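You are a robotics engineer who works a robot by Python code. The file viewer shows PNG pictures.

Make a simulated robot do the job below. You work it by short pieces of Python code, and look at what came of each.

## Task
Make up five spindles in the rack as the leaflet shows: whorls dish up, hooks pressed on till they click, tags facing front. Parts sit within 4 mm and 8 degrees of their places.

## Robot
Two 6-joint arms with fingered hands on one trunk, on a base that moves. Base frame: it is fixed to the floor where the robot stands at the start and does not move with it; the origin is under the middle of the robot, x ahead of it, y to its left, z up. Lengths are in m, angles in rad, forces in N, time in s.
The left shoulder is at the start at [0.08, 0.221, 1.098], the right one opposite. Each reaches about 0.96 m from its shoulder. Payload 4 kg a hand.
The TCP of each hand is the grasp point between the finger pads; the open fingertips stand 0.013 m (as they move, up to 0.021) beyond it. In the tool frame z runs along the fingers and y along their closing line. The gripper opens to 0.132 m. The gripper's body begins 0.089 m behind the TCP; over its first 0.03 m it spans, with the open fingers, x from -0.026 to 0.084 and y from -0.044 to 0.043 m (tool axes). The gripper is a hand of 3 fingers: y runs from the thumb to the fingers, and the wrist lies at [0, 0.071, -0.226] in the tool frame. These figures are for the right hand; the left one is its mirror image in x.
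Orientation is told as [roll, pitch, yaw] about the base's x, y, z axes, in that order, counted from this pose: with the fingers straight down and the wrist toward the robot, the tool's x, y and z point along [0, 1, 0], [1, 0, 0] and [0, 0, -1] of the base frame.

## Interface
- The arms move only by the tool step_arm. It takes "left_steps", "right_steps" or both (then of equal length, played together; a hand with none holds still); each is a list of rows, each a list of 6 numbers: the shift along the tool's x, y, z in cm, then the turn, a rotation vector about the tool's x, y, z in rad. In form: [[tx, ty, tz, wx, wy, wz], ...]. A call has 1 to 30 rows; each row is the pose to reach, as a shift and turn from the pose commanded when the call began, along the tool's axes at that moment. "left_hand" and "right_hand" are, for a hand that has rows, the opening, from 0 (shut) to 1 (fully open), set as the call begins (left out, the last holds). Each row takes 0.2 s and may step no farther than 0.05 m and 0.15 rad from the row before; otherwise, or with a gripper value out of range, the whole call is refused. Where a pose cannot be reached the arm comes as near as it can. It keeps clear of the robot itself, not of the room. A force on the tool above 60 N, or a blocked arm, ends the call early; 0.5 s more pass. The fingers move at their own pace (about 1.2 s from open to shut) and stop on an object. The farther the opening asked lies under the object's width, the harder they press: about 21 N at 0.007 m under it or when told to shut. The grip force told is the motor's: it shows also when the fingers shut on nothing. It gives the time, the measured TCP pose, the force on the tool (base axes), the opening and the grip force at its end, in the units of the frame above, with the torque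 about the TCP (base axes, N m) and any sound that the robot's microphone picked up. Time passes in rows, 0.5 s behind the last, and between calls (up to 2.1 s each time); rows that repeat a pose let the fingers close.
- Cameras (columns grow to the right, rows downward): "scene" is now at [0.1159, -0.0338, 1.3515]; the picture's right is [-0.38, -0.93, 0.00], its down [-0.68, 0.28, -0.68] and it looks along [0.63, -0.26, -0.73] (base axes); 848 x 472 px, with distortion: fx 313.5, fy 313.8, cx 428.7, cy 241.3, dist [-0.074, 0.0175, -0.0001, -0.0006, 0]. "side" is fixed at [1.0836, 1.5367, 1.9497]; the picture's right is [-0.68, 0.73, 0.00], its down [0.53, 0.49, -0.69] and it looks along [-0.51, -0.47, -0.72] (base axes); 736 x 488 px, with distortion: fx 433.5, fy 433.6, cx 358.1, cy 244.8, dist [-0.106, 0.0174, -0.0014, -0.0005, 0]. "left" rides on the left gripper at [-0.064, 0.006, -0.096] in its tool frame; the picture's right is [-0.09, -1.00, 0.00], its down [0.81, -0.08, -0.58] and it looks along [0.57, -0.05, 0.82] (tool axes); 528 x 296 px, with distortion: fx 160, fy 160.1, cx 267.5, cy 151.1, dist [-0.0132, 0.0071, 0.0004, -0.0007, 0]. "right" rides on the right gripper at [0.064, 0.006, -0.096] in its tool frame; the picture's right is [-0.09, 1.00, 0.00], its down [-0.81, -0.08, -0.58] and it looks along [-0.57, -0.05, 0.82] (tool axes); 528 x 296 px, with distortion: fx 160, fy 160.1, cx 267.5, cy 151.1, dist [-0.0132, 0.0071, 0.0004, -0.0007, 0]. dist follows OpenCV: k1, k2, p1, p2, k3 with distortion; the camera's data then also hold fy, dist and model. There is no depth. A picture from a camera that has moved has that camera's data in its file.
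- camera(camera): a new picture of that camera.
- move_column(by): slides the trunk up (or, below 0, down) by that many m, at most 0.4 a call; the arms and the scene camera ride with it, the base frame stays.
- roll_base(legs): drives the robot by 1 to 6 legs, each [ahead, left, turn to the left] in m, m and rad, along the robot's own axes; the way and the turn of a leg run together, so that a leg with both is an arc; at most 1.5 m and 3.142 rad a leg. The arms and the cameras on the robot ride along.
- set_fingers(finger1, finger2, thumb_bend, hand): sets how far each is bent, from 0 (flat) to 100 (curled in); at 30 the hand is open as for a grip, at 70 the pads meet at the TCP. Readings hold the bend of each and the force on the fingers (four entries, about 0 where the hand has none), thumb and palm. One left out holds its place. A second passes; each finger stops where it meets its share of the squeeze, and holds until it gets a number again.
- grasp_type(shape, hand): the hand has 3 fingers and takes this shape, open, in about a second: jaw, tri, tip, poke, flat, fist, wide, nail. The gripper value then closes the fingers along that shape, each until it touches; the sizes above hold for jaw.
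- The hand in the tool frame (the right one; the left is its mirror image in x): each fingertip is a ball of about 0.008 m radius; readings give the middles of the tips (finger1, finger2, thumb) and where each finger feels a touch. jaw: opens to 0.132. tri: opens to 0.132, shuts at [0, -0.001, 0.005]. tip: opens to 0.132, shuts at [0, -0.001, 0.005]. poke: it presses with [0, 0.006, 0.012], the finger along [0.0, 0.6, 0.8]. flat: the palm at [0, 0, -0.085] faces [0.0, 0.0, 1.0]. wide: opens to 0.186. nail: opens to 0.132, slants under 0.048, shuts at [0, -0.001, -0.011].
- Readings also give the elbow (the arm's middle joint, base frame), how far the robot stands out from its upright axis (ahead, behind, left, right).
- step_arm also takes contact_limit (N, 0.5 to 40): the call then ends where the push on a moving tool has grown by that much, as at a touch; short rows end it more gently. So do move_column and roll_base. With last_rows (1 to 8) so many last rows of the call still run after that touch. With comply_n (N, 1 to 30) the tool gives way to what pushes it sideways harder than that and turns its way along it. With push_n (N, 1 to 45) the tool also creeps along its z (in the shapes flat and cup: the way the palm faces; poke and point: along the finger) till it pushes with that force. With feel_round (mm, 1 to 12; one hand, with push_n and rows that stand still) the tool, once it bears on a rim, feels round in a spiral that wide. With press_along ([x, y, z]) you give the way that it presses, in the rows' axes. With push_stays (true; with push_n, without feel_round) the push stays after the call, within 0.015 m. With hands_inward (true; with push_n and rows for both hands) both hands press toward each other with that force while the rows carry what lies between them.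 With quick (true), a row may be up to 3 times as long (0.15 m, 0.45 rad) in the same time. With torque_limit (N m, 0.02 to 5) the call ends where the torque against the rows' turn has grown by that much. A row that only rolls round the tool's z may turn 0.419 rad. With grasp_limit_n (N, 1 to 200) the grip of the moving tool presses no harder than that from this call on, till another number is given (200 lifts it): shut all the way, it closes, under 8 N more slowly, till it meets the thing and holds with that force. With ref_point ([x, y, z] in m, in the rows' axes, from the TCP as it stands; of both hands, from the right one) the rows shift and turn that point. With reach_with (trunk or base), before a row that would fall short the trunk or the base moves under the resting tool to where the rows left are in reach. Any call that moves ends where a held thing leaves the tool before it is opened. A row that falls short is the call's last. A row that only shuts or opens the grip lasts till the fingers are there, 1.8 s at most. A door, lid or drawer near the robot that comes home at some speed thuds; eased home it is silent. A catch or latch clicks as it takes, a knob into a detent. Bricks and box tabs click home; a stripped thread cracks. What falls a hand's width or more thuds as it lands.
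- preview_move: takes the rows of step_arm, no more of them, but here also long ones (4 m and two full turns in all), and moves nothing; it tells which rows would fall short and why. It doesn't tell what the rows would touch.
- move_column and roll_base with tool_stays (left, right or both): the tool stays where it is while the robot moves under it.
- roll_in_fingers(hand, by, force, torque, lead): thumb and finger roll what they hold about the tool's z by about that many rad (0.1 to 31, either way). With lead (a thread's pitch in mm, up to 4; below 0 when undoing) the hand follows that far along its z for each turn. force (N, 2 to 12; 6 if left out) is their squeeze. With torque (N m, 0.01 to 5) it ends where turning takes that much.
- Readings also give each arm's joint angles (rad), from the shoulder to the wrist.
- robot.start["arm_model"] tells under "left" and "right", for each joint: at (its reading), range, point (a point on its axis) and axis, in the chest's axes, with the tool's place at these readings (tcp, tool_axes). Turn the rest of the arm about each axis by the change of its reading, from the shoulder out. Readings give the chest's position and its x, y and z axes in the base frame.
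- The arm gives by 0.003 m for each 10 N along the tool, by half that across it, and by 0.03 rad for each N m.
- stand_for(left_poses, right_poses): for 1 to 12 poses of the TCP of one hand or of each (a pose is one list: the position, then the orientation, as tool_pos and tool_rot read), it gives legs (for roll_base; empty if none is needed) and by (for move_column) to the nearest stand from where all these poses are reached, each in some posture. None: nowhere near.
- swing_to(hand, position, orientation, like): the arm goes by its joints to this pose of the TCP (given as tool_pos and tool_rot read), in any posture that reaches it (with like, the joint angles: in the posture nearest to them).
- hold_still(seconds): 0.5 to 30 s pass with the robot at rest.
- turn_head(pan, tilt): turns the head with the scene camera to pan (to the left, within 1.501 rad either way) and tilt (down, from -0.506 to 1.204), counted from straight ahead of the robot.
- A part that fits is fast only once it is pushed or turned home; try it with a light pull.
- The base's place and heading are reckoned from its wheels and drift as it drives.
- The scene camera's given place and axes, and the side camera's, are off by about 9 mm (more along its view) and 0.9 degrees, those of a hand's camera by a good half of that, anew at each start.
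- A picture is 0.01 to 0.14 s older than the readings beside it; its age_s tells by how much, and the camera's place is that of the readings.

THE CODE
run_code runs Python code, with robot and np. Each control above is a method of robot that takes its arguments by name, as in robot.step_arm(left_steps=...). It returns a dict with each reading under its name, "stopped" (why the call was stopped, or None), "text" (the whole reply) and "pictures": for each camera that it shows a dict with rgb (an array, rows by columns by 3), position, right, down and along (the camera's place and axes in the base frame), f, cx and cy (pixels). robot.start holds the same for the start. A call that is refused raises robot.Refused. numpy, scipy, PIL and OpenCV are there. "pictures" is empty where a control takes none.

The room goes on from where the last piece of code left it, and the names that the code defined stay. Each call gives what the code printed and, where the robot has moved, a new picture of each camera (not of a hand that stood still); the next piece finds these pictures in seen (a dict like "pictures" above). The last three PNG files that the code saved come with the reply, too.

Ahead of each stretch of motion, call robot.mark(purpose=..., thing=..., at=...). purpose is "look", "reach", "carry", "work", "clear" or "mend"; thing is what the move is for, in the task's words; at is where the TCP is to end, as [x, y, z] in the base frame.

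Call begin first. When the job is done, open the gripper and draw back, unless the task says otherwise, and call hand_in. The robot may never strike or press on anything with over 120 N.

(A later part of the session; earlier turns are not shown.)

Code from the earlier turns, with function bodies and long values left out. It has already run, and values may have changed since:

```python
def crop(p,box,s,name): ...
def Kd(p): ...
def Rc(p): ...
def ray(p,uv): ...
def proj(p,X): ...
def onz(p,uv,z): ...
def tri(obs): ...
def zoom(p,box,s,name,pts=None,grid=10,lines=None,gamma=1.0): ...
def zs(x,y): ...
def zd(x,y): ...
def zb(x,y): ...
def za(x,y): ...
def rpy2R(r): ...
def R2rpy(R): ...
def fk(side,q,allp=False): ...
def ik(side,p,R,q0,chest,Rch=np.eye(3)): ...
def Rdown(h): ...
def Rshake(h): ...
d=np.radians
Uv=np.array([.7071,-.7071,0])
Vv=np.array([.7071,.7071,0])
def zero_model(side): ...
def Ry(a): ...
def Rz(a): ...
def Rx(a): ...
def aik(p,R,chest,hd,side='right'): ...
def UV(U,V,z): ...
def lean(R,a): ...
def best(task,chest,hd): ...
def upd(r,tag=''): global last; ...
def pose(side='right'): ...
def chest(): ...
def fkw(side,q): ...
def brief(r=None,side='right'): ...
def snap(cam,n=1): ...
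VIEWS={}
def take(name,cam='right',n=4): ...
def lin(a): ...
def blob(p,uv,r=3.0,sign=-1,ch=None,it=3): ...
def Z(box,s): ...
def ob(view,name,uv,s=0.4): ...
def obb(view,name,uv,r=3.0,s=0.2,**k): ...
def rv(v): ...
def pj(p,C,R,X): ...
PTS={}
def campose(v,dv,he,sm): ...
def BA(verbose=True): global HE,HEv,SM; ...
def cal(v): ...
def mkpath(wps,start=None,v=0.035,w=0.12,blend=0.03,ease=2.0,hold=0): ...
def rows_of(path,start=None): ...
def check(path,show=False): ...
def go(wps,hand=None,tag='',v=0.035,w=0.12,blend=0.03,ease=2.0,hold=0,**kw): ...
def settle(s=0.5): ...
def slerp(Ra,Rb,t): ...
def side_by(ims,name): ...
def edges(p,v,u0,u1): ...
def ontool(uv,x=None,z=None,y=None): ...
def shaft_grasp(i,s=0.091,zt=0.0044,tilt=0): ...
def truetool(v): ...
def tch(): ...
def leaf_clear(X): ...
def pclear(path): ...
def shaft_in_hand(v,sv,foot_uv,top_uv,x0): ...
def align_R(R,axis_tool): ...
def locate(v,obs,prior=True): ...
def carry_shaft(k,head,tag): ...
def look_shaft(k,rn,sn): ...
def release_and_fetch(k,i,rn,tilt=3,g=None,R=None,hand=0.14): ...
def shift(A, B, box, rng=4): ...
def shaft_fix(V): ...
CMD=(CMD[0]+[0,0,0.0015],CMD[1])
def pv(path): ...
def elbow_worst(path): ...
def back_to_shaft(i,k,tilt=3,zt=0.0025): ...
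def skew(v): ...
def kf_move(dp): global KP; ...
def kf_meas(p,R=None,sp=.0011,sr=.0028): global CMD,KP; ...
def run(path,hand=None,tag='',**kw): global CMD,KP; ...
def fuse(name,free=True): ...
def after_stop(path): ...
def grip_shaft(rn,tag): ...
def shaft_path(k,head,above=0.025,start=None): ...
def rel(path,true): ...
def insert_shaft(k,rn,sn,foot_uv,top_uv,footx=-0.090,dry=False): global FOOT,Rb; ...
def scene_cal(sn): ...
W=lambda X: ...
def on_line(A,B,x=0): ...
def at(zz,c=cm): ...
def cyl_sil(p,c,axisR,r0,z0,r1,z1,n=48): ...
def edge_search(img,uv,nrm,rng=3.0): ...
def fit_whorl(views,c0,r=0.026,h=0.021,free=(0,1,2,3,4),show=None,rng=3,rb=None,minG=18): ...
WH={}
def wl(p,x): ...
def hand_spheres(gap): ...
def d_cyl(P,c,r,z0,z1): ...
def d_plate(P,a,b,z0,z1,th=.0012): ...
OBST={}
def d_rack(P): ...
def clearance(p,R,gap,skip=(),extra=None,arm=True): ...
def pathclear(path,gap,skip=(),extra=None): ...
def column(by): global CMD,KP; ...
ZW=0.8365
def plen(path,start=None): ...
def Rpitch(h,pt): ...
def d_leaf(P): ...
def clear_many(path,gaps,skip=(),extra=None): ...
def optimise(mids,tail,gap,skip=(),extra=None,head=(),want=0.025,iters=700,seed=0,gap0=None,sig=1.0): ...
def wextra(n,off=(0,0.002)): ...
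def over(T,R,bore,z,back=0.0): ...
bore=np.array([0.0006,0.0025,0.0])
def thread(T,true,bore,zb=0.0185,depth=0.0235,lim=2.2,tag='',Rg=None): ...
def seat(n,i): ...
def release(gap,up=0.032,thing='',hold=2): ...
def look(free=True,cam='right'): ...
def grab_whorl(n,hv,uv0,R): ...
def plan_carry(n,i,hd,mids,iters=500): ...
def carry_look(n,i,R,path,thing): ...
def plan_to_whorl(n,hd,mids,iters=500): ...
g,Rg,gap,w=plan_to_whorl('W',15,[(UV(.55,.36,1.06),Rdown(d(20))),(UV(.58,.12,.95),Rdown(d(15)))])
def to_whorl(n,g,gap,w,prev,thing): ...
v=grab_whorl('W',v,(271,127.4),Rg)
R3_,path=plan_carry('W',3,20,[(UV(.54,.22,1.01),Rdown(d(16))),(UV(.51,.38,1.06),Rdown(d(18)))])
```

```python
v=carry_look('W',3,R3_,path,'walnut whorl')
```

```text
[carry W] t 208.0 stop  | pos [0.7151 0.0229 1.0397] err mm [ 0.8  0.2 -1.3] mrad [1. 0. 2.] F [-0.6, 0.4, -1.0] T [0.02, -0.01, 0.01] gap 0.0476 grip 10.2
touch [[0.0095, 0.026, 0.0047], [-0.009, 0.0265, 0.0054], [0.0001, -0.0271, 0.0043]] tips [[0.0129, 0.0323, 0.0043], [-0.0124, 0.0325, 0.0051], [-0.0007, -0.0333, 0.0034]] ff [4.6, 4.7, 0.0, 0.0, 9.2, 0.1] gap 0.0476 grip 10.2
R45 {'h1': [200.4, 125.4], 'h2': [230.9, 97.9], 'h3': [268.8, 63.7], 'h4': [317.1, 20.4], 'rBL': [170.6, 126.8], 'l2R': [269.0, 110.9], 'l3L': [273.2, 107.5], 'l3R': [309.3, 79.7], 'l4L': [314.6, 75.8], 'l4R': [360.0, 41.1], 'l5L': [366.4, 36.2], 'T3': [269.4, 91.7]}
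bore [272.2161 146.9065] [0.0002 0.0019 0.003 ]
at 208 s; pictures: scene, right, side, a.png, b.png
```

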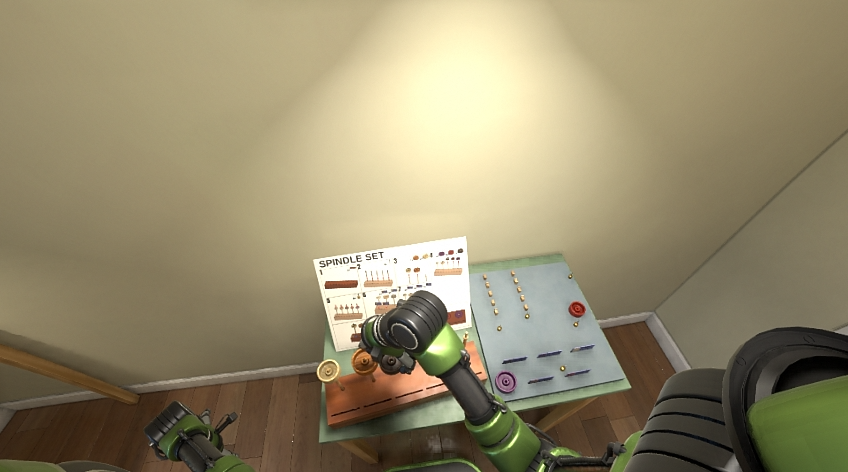

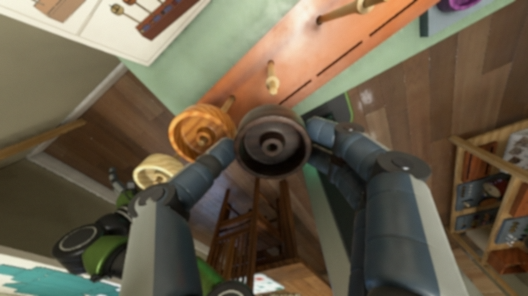

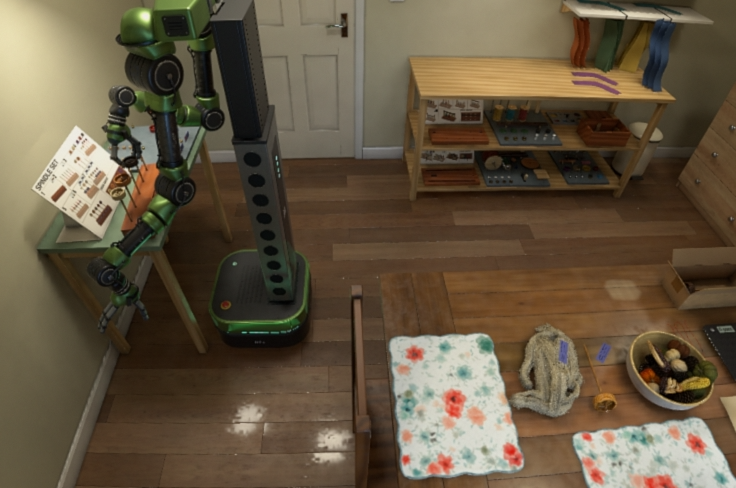

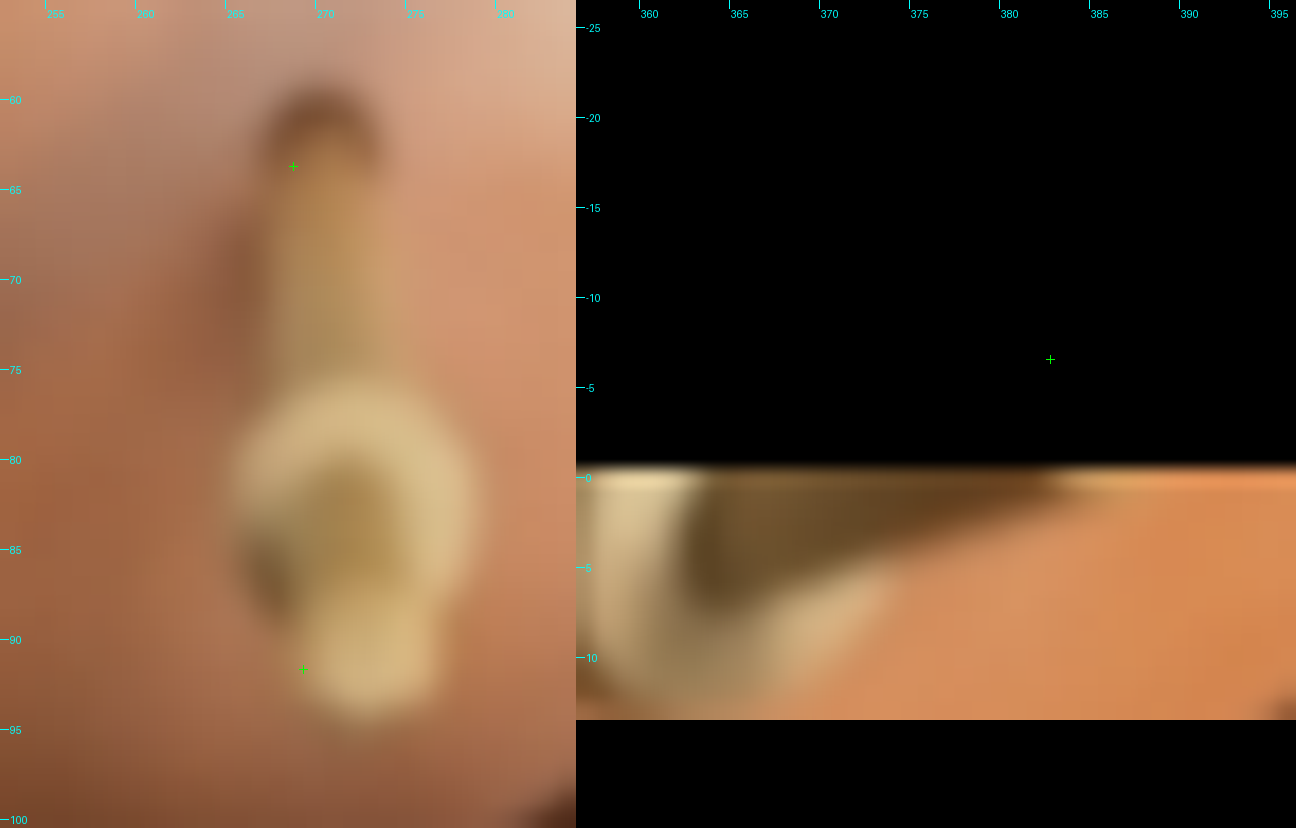

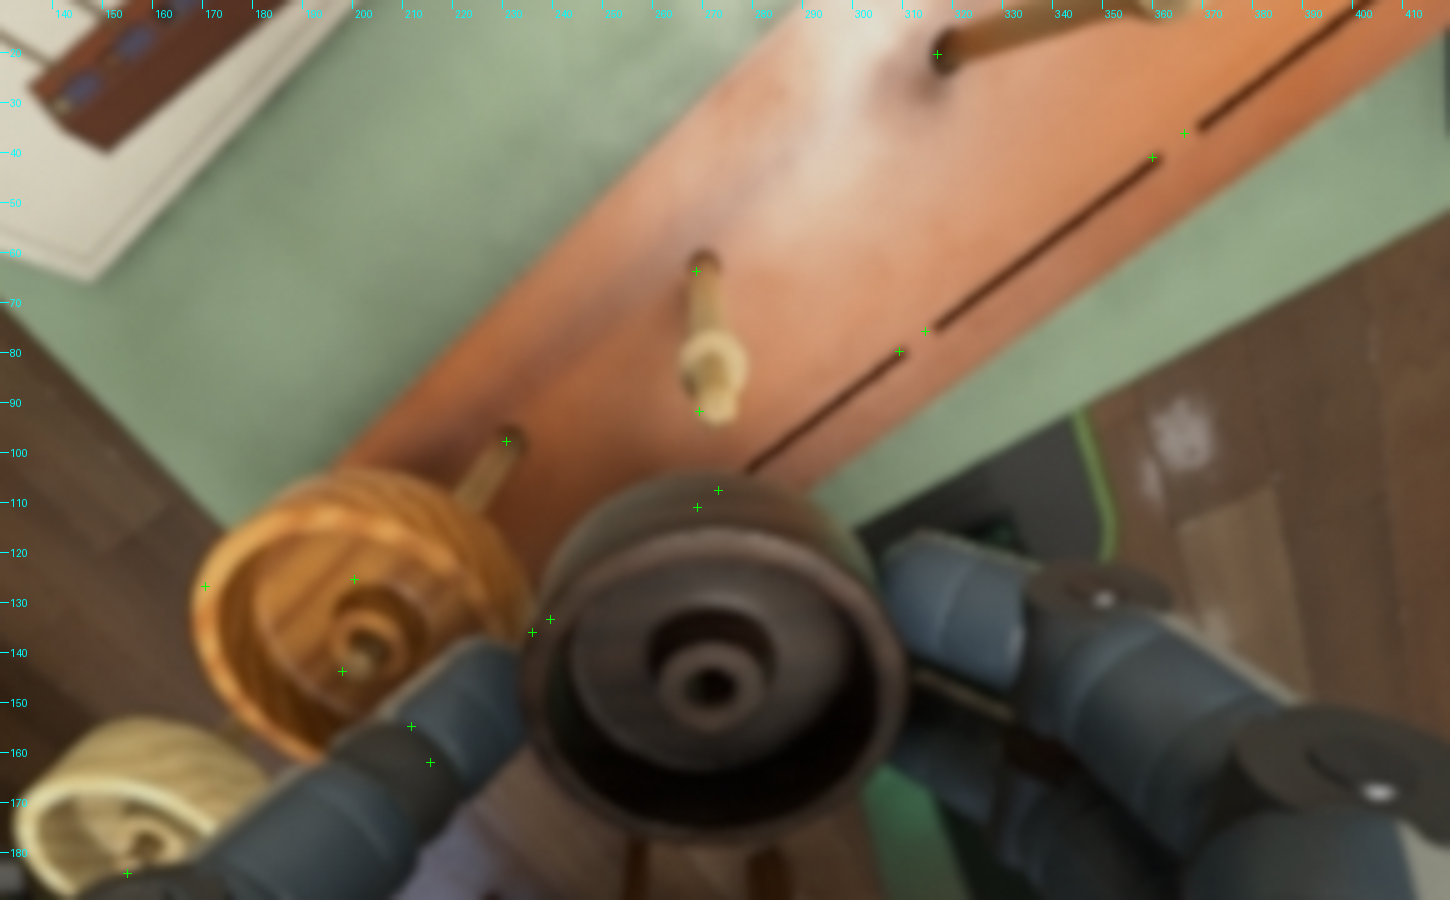

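```python
locate(v,{'T3':((273.0,90.6),0.5),'h3':((270.4,62.8),0.6),'h2':((232.0,97.5),0.7),'h4':((319.0,19.8),0.8),'l3R':((310.7,79.6),0.7),'l4L':((316.4,75.6),0.7),'l4R':((361.8,40.8),0.7),'l5L':((368.8,35.7),0.7)})
t,R=truetool(v); T=onz(cal(v),(273.0,90.6),1.009); print(T,PTS['T3'],'tip in tool',R.T@(T-t))
r=thread(T,(t,R),np.array([0.0,0.0019,0]),tag='W')
v=look(False); zoom(VIEWS[v],(200,90,340,200),6,'a.png',grid=10)
```

```text
res [[-0.3, 0.1], [0.1, 0.4], [0.3, -0.1], [0.1, -0.0], [0.3, -0.3], [-0.1, -0.3], [0.2, -0.2], [-0.4, -0.0]] true-cmd mm [ 2.2  1.4 -0.1] mrad [-0.3  0.1  0.6]
[ 0.7226 -0.008   1.009 ] [ 0.7227 -0.0079  1.0089] tip in tool [0.0324 0.0055 0.0314]
[W over] t 209.1 stop  | pos [ 0.7233 -0.0098  1.0309] err mm [ 1.2 -1.1  0.3] mrad [1. 0. 1.] F [0.3, -0.9, 0.8] T [0.02, 0.0, 0.0] gap 0.0476 grip 10.4
[W down] t 212.2 stop stopped in row 12 (right hand): the force on the tool change | pos [ 0.723  -0.0095  1.004 ] err mm [ 0.7 -0.6  3.9] mrad [1. 0. 1.] F [-0.3, 0.1, -0.5] T [0.0, -0.01, 0.02] gap 0.0476 grip 9.7
  went 23.6 mm past the tip
touch [[0.0097, 0.0266, 0.0052], [-0.0092, 0.0269, 0.0047], [-0.0002, -0.0279, 0.004]] tips [[0.0129, 0.0323, 0.0043], [-0.0124, 0.0325, 0.0051], [-0.0007, -0.0333, 0.0034]] ff [4.5, 5.0, 0.0, 0.1, 9.4, 0.0] gap 0.0476 grip 9.7
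at 212 s; pictures: scene, right, side, a.png
```

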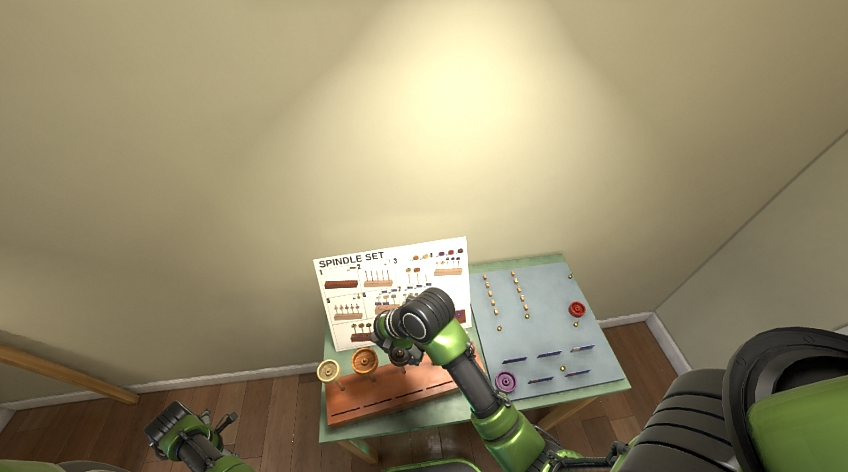

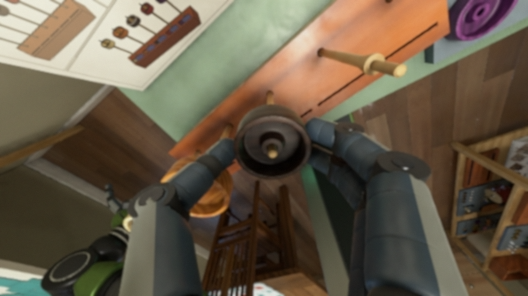

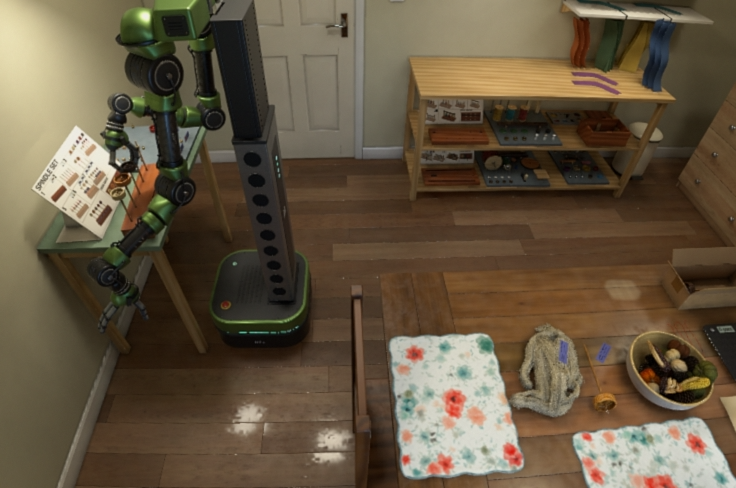

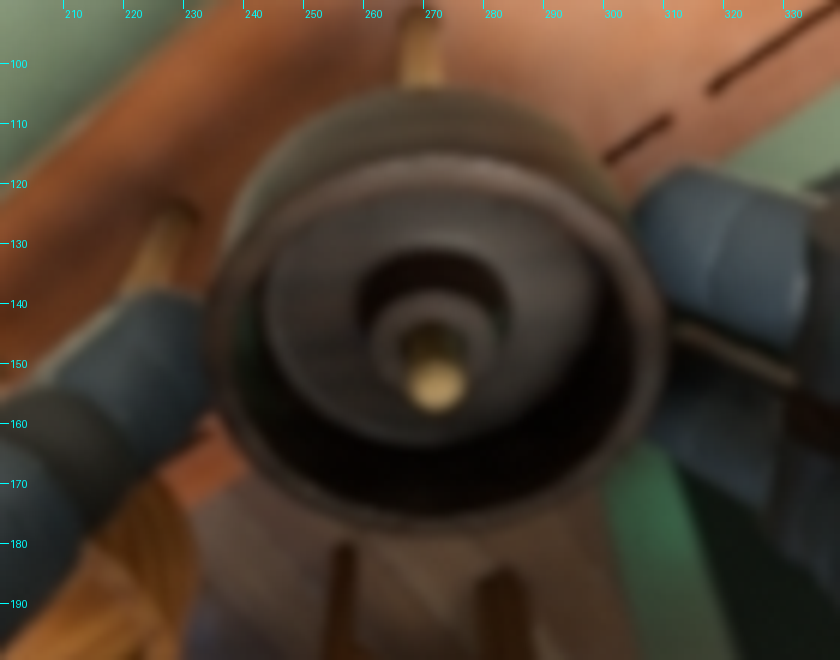

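```python
seat('W',3)
g,Rg,gap,w=plan_to_whorl('R',10,[(UV(.56,.33,1.055),Rdown(d(17))),(UV(.63,.05,.95),Rdown(d(11)))])
path=mkpath(w,start=(CMD[0]+[0,0,.036],CMD[1]),v=0.042,w=0.12,blend=0.05,hold=1); c=pathclear(path,gap); print(c)
if c[0]>0.012:
    v,P=to_whorl('R',g,gap,w,'walnut whorl','padauk whorl')
```

```text
cost 0.912 len 0.688
[0.517 0.504 1.036] [  -0.   -0. -160.]
[0.553 0.343 1.04 ] [  -0.1   -0.2 -160.7]
[0.627 0.046 0.932] [  -0.2   -0.3 -167.2]
[ 0.65  -0.056  0.892] [   0.    0. -170.]
[ 0.65  -0.056  0.864] [   0.    0. -170.]
18 0.15387562538768007 (np.float64(0.0153), 'S4', 1) release clear (np.float64(-0.0008003876686078562), 'wW') grasp clear (np.float64(0.030741277206928368), 'k4') -0.16635173292168876
(np.float64(0.0174), 'wR', 16)
[release] t 214.4 stop  | pos [ 0.7227 -0.009   1.0389] err mm [ 0.4 -0.1 -1.1] mrad [1. 0. 1.] F [0.4, -1.0, 0.3] T [0.02, -0.02, 0.01] gap 0.0597 grip 0.1
(np.float64(0.0174), 'wR', 16) 0.15400352657314076
[to R] t 219.0 stop  | pos [ 0.4202 -0.5001  0.8643] err mm [ 0.  -0.4 -0.2] mrad [ 0.  0. -2.] F [-0.4, -0.3, -0.2] T [-0.07, 0.0, 0.01] gap 0.0599 grip 0.1
R48 [271.7538 130.7028]
at 219 s; pictures: scene, right, side, b.png
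```

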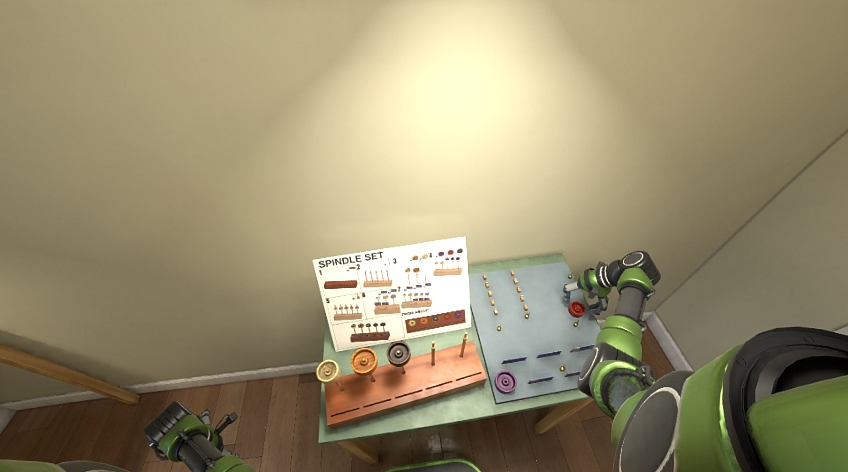

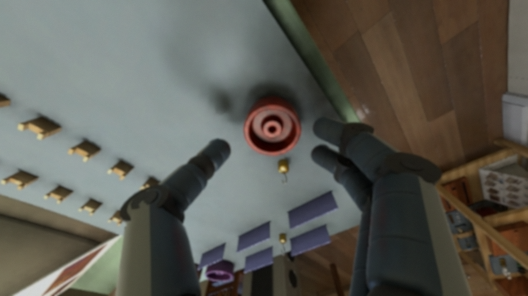

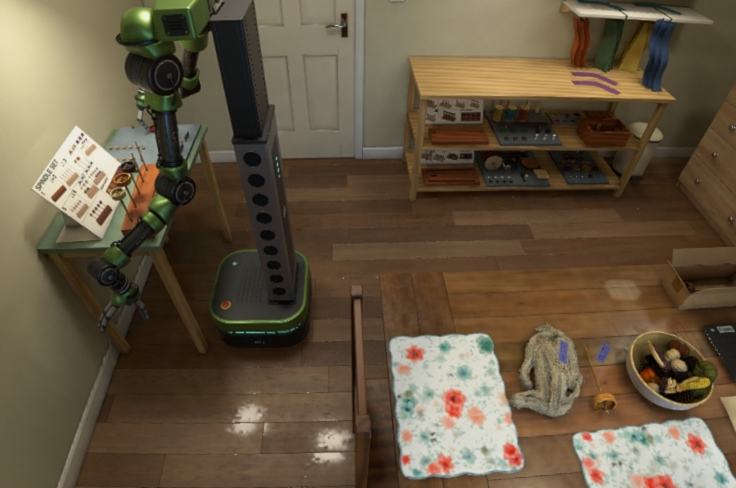

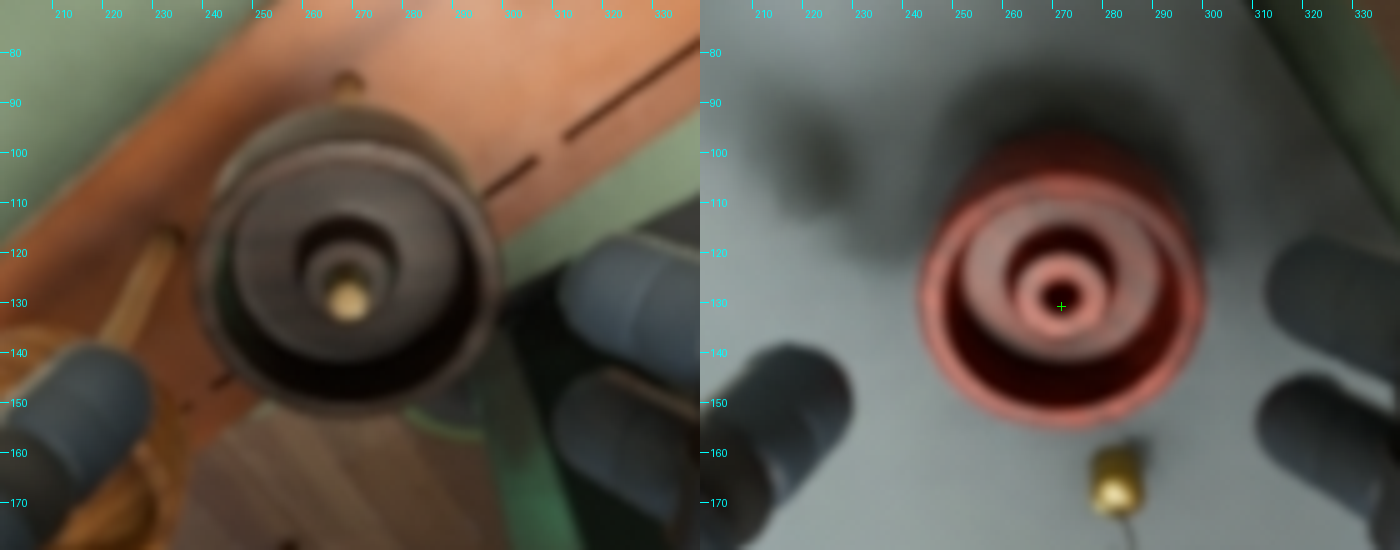

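```python
v=grab_whorl('R',v,(271.8,129),Rg)
R4_,path=plan_carry('R',4,15,[(UV(.56,.19,1.01),Rdown(d(12))),(UV(.52,.33,1.06),Rdown(d(14)))])
print(clearance(over(PTS['T4'],R4_,bore,1.003),R4_,0.07,skip=('S4',)))
```

```text
bore [271.6752 129.023 ] [ 0.4182 -0.5004  0.8335] [ 0.4182 -0.5   ]
[down R] t 220.1 stop  | pos [ 0.4213 -0.5012  0.8355] err mm [ 1.1 -1.1 -1. ] mrad [ 0. -2. -2.] F [0.1, 0.0, 0.1] T [-0.01, 0.0, -0.05] gap 0.0599 grip 0.0
[close R] t 222.7 stop  | pos [ 0.4213 -0.5012  0.8355] err mm [ 0.9 -1.  -0.8] mrad [-0.  0. -2.] F [0.3, 1.0, 0.3] T [-0.03, 0.01, 0.0] gap 0.042 grip 10.3
touch [[0.0089, 0.0241, 0.0053], [-0.01, 0.0234, 0.005], [0.0004, -0.0222, 0.003]] tips [[0.0116, 0.0284, 0.0048], [-0.0124, 0.0294, 0.0042], [0.0002, -0.0289, 0.004]] ff [4.5, 4.5, 0.1, 0.0, 8.9, 0.0] gap 0.042 grip 10.3
R49 [272.6807 148.0071] [-0.0008  0.0022  0.003 ]
cost 0.612 len 0.612
[ 0.651 -0.056  0.876] [   0.    0. -170.]
[0.596 0.21  1.012] [  -0.     0.  -169.9]
[0.545 0.329 1.06 ] [   0.1   -0.1 -165.6]
[0.508 0.439 1.041] [   0.    0. -165.]
18 0.1721178580738254 (np.float64(0.0124), 'S4', 14) -0.15789444232588326 every row is in reach
(np.float64(0.018334643555294093), 'wW')
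at 223 s; pictures: scene, right, side, a.png
```

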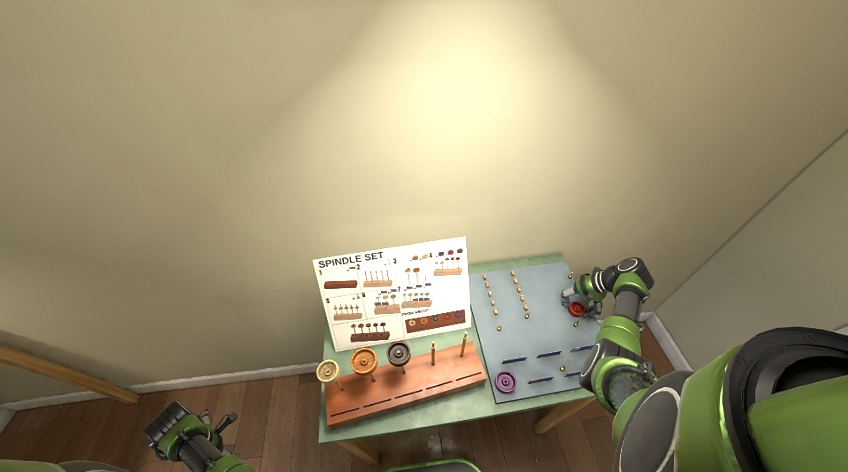

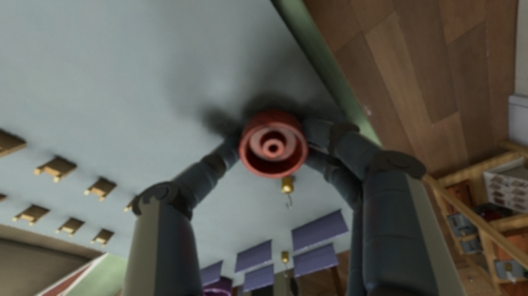

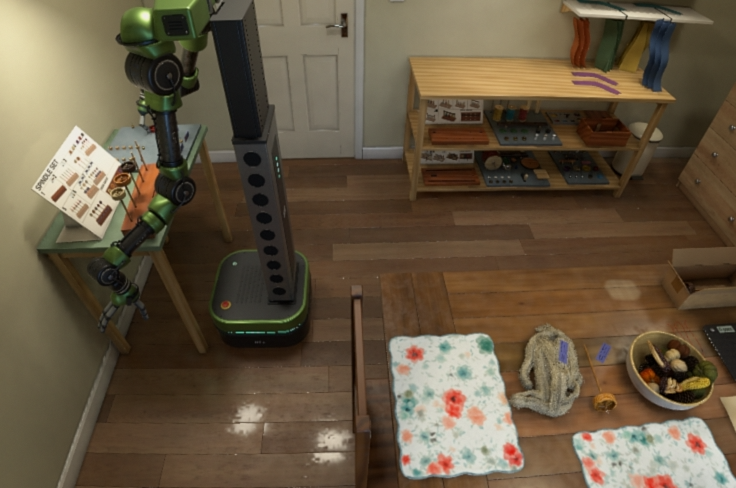

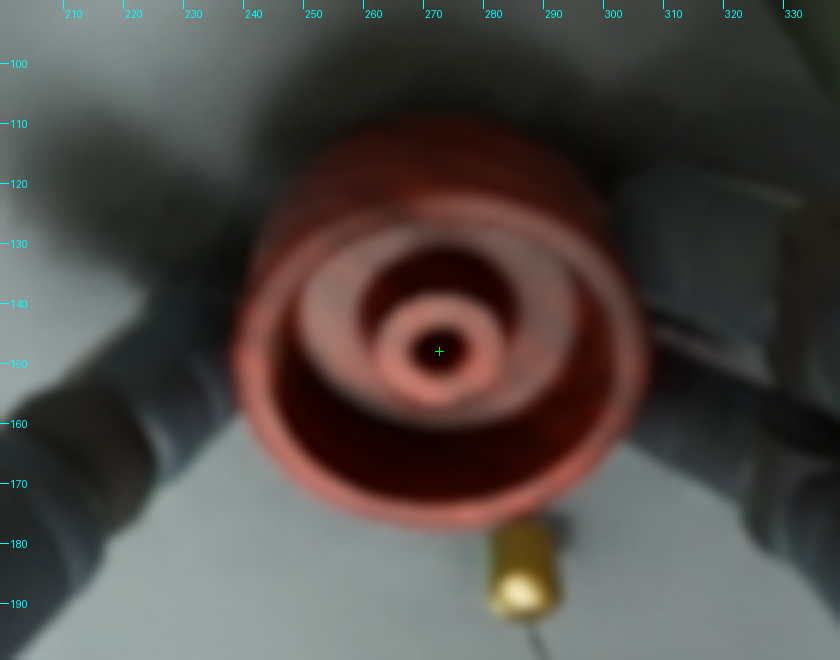

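```python
v=carry_look('R',4,R4_,path,'padauk whorl')
```

```text
[carry R] t 226.7 stop  | pos [ 0.6715 -0.05    1.0421] err mm [ 1.9 -0.8  1.1] mrad [-1. -2. -5.] F [0.4, 0.3, -0.5] T [0.03, 0.01, -0.02] gap 0.0419 grip 10.1
touch [[0.0092, 0.024, 0.0046], [-0.0097, 0.0227, 0.0046], [0.0001, -0.022, 0.0041]] tips [[0.0116, 0.0284, 0.0048], [-0.0124, 0.0294, 0.0042], [0.0002, -0.0289, 0.004]] ff [4.6, 4.4, 0.1, 0.0, 8.8, 0.0] gap 0.0419 grip 10.1
R50 {'h3': [234.9, 105.0], 'h4': [269.1, 68.9], 'h5': [313.6, 22.1], 'rFR': [371.2, 43.3], 'l3R': [272.8, 114.1], 'l4L': [276.8, 110.7], 'l4R': [310.6, 80.6], 'l5L': [315.3, 76.5], 'l5R': [359.4, 37.2], 'T4': [270.1, 96.8]}
bore [272.8601 147.4798] [-0.0003  0.0023  0.003 ]
at 227 s; pictures: scene, right, side, a.png, b.png
```

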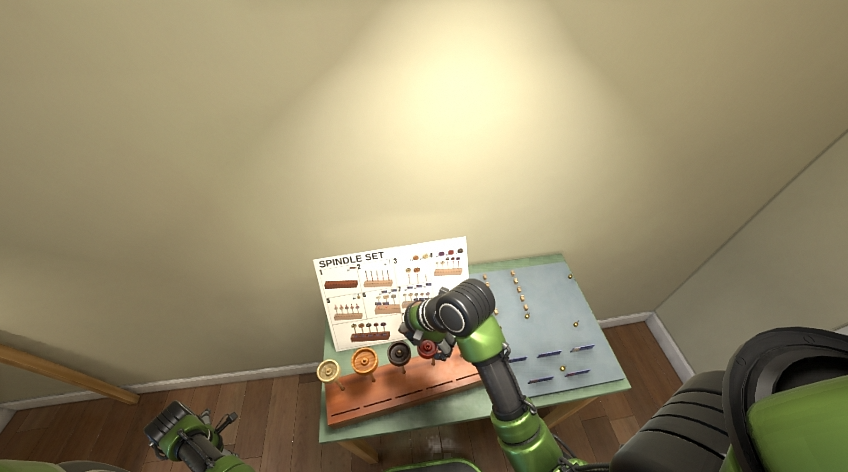

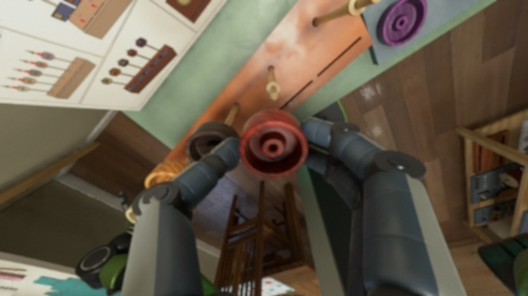

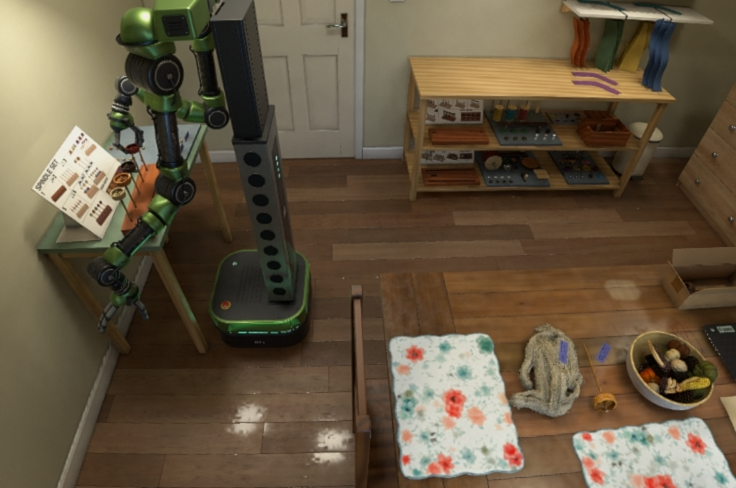

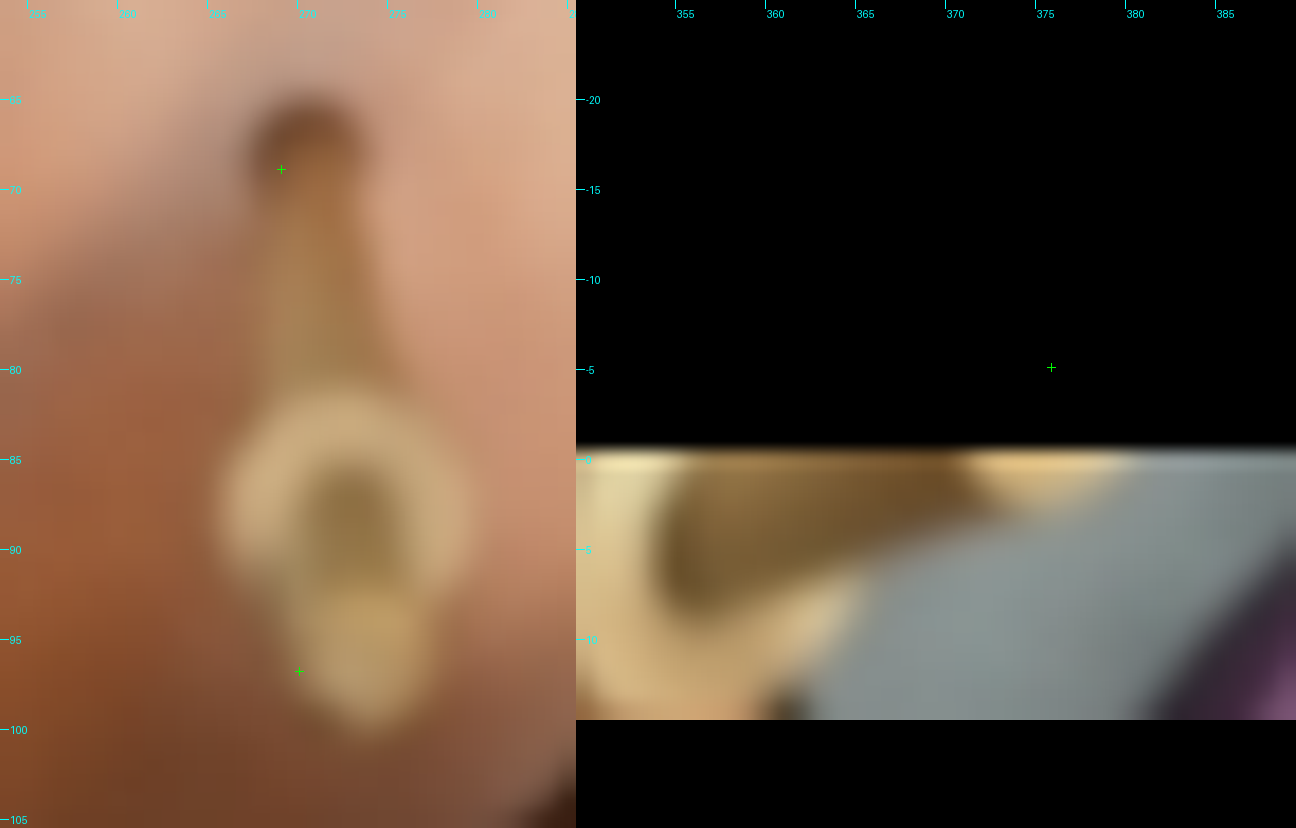

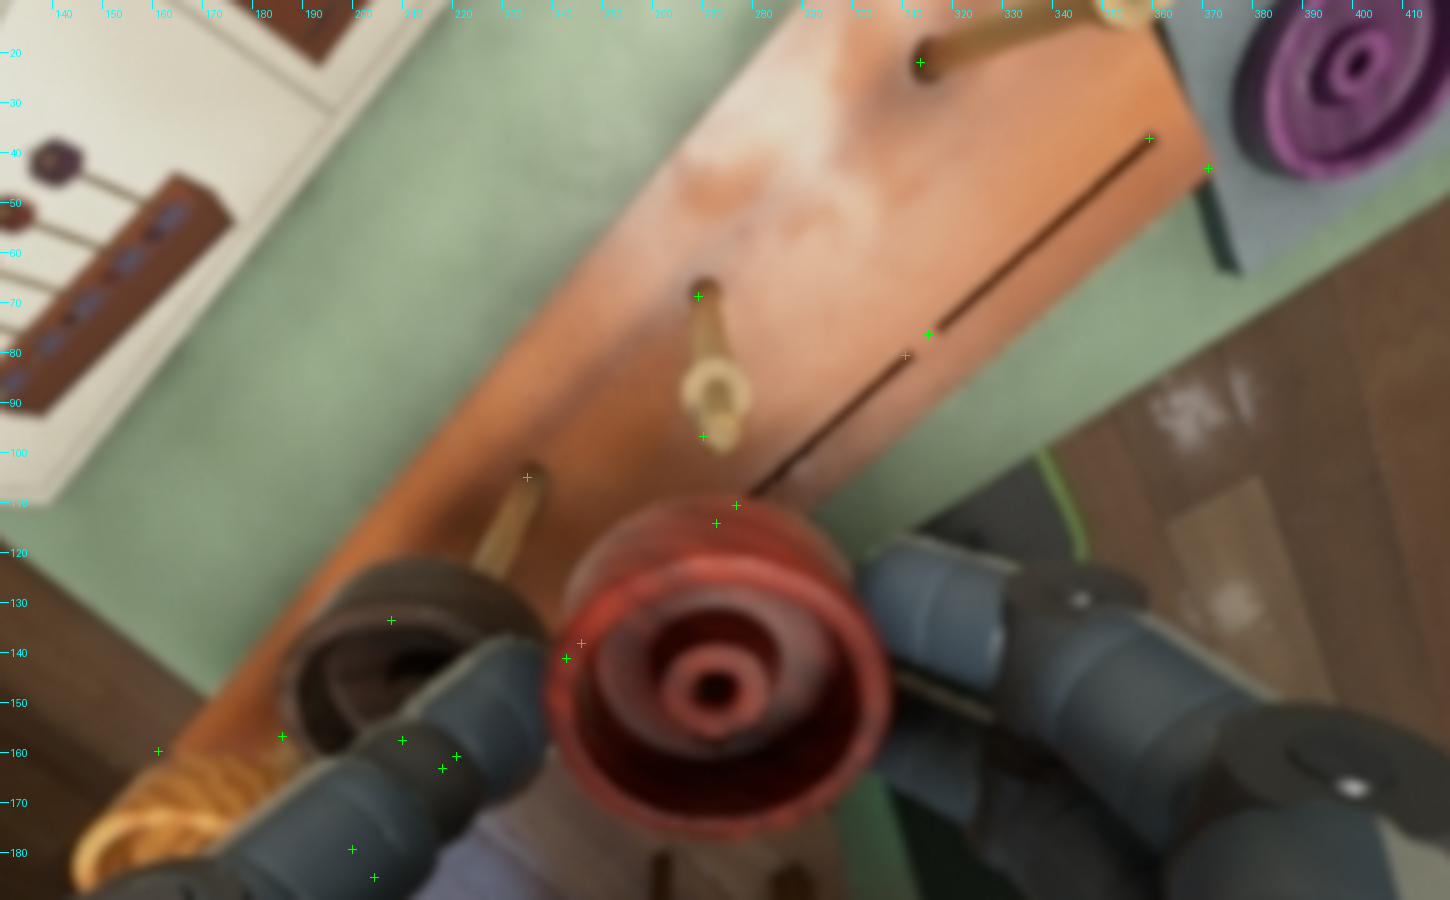

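```python
locate(v,{'T4':((273.5,96.2),0.5),'h4':((270.5,68.4),0.6),'h3':((236.0,105.0),0.7),'h5':((315.0,21.8),0.8),'l4R':((312.0,80.2),0.7),'l5L':((316.8,75.9),0.7),'l5R':((360.5,36.9),0.7)})
t,R=truetool(v); T=onz(cal(v),(273.5,96.2),1.009); print(T,PTS['T4'],'tip in tool',R.T@(T-t))
r=thread(T,(t,R),np.array([-0.0003,0.0023,0]),tag='R')
v=look(False); zoom(VIEWS[v],(200,90,340,200),6,'a.png',grid=10)
```

```text
res [[-0.4, -0.0], [0.1, 0.2], [0.2, -0.3], [0.2, -0.1], [-0.1, 0.1], [-0.1, 0.3], [0.4, -0.0]] true-cmd mm [2.3 0.8 0.4] mrad [-0.   0.7 -0.1]
[ 0.6742 -0.0768  1.009 ] [ 0.6745 -0.0768  1.009 ] tip in tool [0.0279 0.0056 0.0327]
[R over] t 228.7 stop  | pos [ 0.6733 -0.079   1.0315] err mm [-0.9 -1.7  1.4] mrad [-1.  0.  4.] F [0.1, -0.1, -0.6] T [0.0, 0.01, -0.01] gap 0.0419 grip 9.7
[R down] t 231.8 stop stopped in row 12 (right hand): the force on the tool change | pos [ 0.6742 -0.0785  1.0023] err mm [ 0.1 -1.   2.5] mrad [1. 1. 3.] F [0.1, 0.2, -1.2] T [0.01, -0.03, 0.02] gap 0.042 grip 9.5
  went 25.0 mm past the tip
touch [[0.009, 0.0229, 0.0054], [-0.0107, 0.0236, 0.0046], [0.0005, -0.023, 0.005]] tips [[0.0116, 0.0284, 0.0048], [-0.0124, 0.0294, 0.0042], [0.0002, -0.0289, 0.004]] ff [4.8, 4.5, 0.0, 0.0, 9.3, 0.1] gap 0.042 grip 9.5
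at 232 s; pictures: scene, right, side, a.png
```

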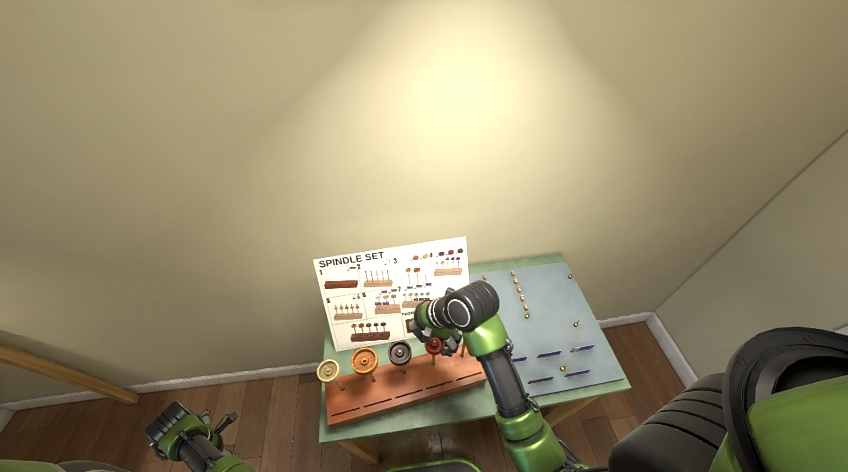

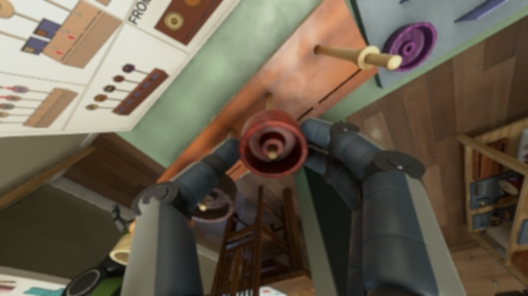

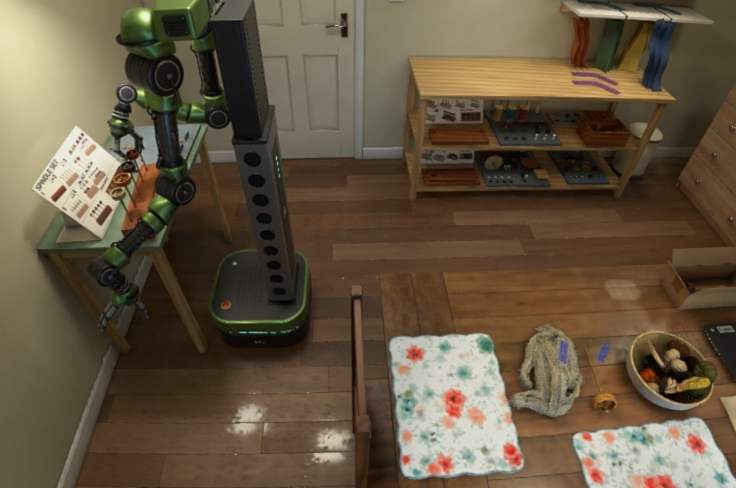

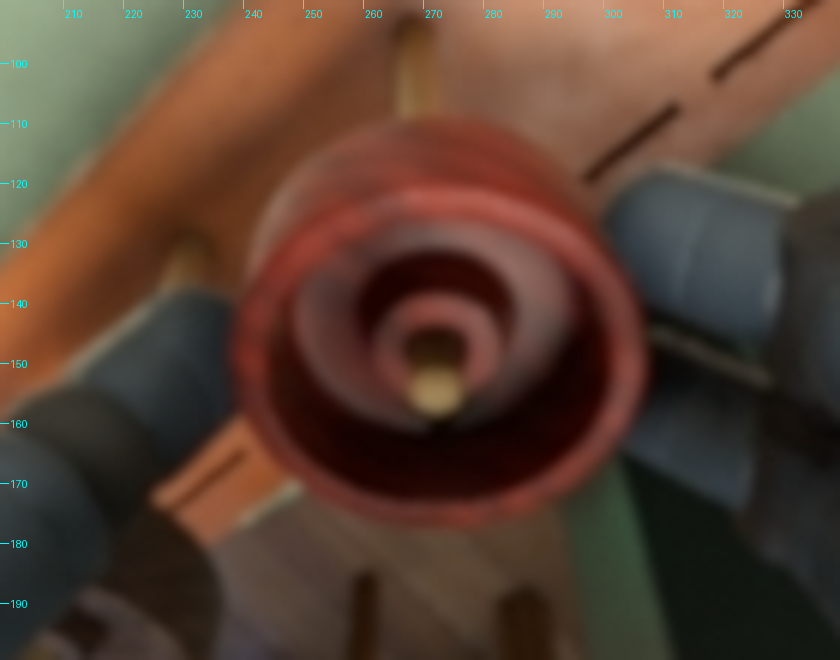

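```python
seat('R',4)
for hd in (-25,-20,-15,-10,-5,0,5):
    R=Rdown(d(hd)); g=np.r_[WH['P'][:2],ZW]-R@np.array([0,0.002,0]); print(hd,clearance(g,R,0.07,skip=('wP',)),[round(o['margin'],2) for o in aik(g,R,*chest())],round(elbow_worst([(g,R)]),3))
g,Rg,gap,w=plan_to_whorl('P',-15,[(UV(.48,.33,1.05),Rdown(d(8))),(UV(.46,.23,.97),Rdown(d(-8)))])
path=mkpath(w,start=(CMD[0]+[0,0,.036],CMD[1]),v=0.042,w=0.12,blend=0.05,hold=1); print(pathclear(path,gap)); check(path,True); print(pv(mkpath([(CMD[0]+[0,0,.036],CMD[1])]+w+[(g,Rg)],v=.042)))
```

```text
-25 (np.float64(0.015674618662590713), 'tW') [np.float64(0.53), np.float64(0.17)] 0.016
-20 (np.float64(0.019911146476856215), 'tW') [np.float64(0.54), np.float64(0.23)] 0.013
-15 (np.float64(0.019906852564075574), 'rack') [np.float64(0.54), np.float64(0.27)] 0.01
-10 (np.float64(0.015632304734303416), 'rack') [np.float64(0.55), np.float64(0.31)] 0.006
-5 (np.float64(0.01160658636046231), 'rack') [np.float64(0.56), np.float64(0.34)] 0.001
0 (np.float64(0.007885749110585661), 'rack') [np.float64(0.57), np.float64(0.37)] -0.004
5 (np.float64(0.004535571684317901), 'rack') [np.float64(0.58), np.float64(0.39)] -0.01
cost 1.038 len 0.431
[0.531 0.422 1.034] [   0.    0. -165.]
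[0.504 0.372 1.061] [  -1.2   -0.3 -167.7]
[0.457 0.275 0.963] [  -1.     0.5 -173.6]
[0.467 0.232 0.892] [  0.   0. 165.]
[0.467 0.232 0.864] [  0.   0. 165.]
12 0.1254971249888972 (np.float64(0.0172), 'wP', 10) release clear (np.float64(0.00814837456526036), 'wR') grasp clear (np.float64(0.019906852564075574), 'rack') 0.013110313090784642
(np.float64(0.0172), 'wP', 10)
[0.527 0.413 1.042] [-0.3  -0.06  0.    2.33  0.45 -1.69  2.6 ] E [0.22 0.26 1.08] W [0.49 0.35 1.27]
[0.513 0.389 1.052] [-0.23 -0.09  0.    2.4   0.48 -1.75  2.6 ] E [0.21 0.26 1.08] W [0.48 0.33 1.28]
[0.497 0.359 1.046] [-0.13 -0.16  0.    2.44  0.52 -1.75  2.55] E [0.18 0.26 1.08] W [0.46 0.3  1.27]
[0.484 0.331 1.02 ] [-0.04 -0.26  0.    2.44  0.55 -1.69  2.44] E [0.14 0.26 1.08] W [0.45 0.27 1.25]
[0.471 0.304 0.993] [ 0.08 -0.35  0.    2.41  0.58 -1.63  2.32] E [0.11 0.27 1.09] W [0.43 0.24 1.22]
[0.462 0.281 0.967] [ 0.18 -0.4   0.    2.37  0.6  -1.57  2.23] E [0.09 0.28 1.1 ] W [0.42 0.22 1.19]
[0.46  0.263 0.943] [ 0.25 -0.44  0.    2.32  0.59 -1.49  2.2 ] E [0.08 0.29 1.1 ] W [0.41 0.21 1.17]
[0.463 0.25  0.921] [ 0.28 -0.45  0.    2.27  0.56 -1.39  2.22] E [0.08 0.29 1.1 ] W [0.41 0.2  1.15]
[0.466 0.237 0.899] [ 0.3  -0.46  0.    2.21  0.53 -1.28  2.26] E [0.08 0.3  1.1 ] W [0.41 0.2  1.12]
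[0.467 0.232 0.874] [ 0.31 -0.46  0.    2.14  0.53 -1.21  2.25] E [0.08 0.3  1.1 ] W [0.41 0.2  1.1 ]
[0.467 0.232 0.864] [ 0.31 -0.46  0.    2.11  0.53 -1.18  2.23] E [0.08 0.3  1.1 ] W [0.41 0.2  1.09]
[0.467 0.232 0.864] [ 0.31 -0.46  0.    2.11  0.53 -1.18  2.23] E [0.08 0.3  1.1 ] W [0.41 0.2  1.09]
rows 12 margin 0.12 max joint step 0.13
right hand would fall short: row 10, 11, 12, 13 (row 10: the arm would meet the robot's body; short by 0.025 m and 0.105 rad; the last pose is in reac
at 232 s; pictures: scene, side
```

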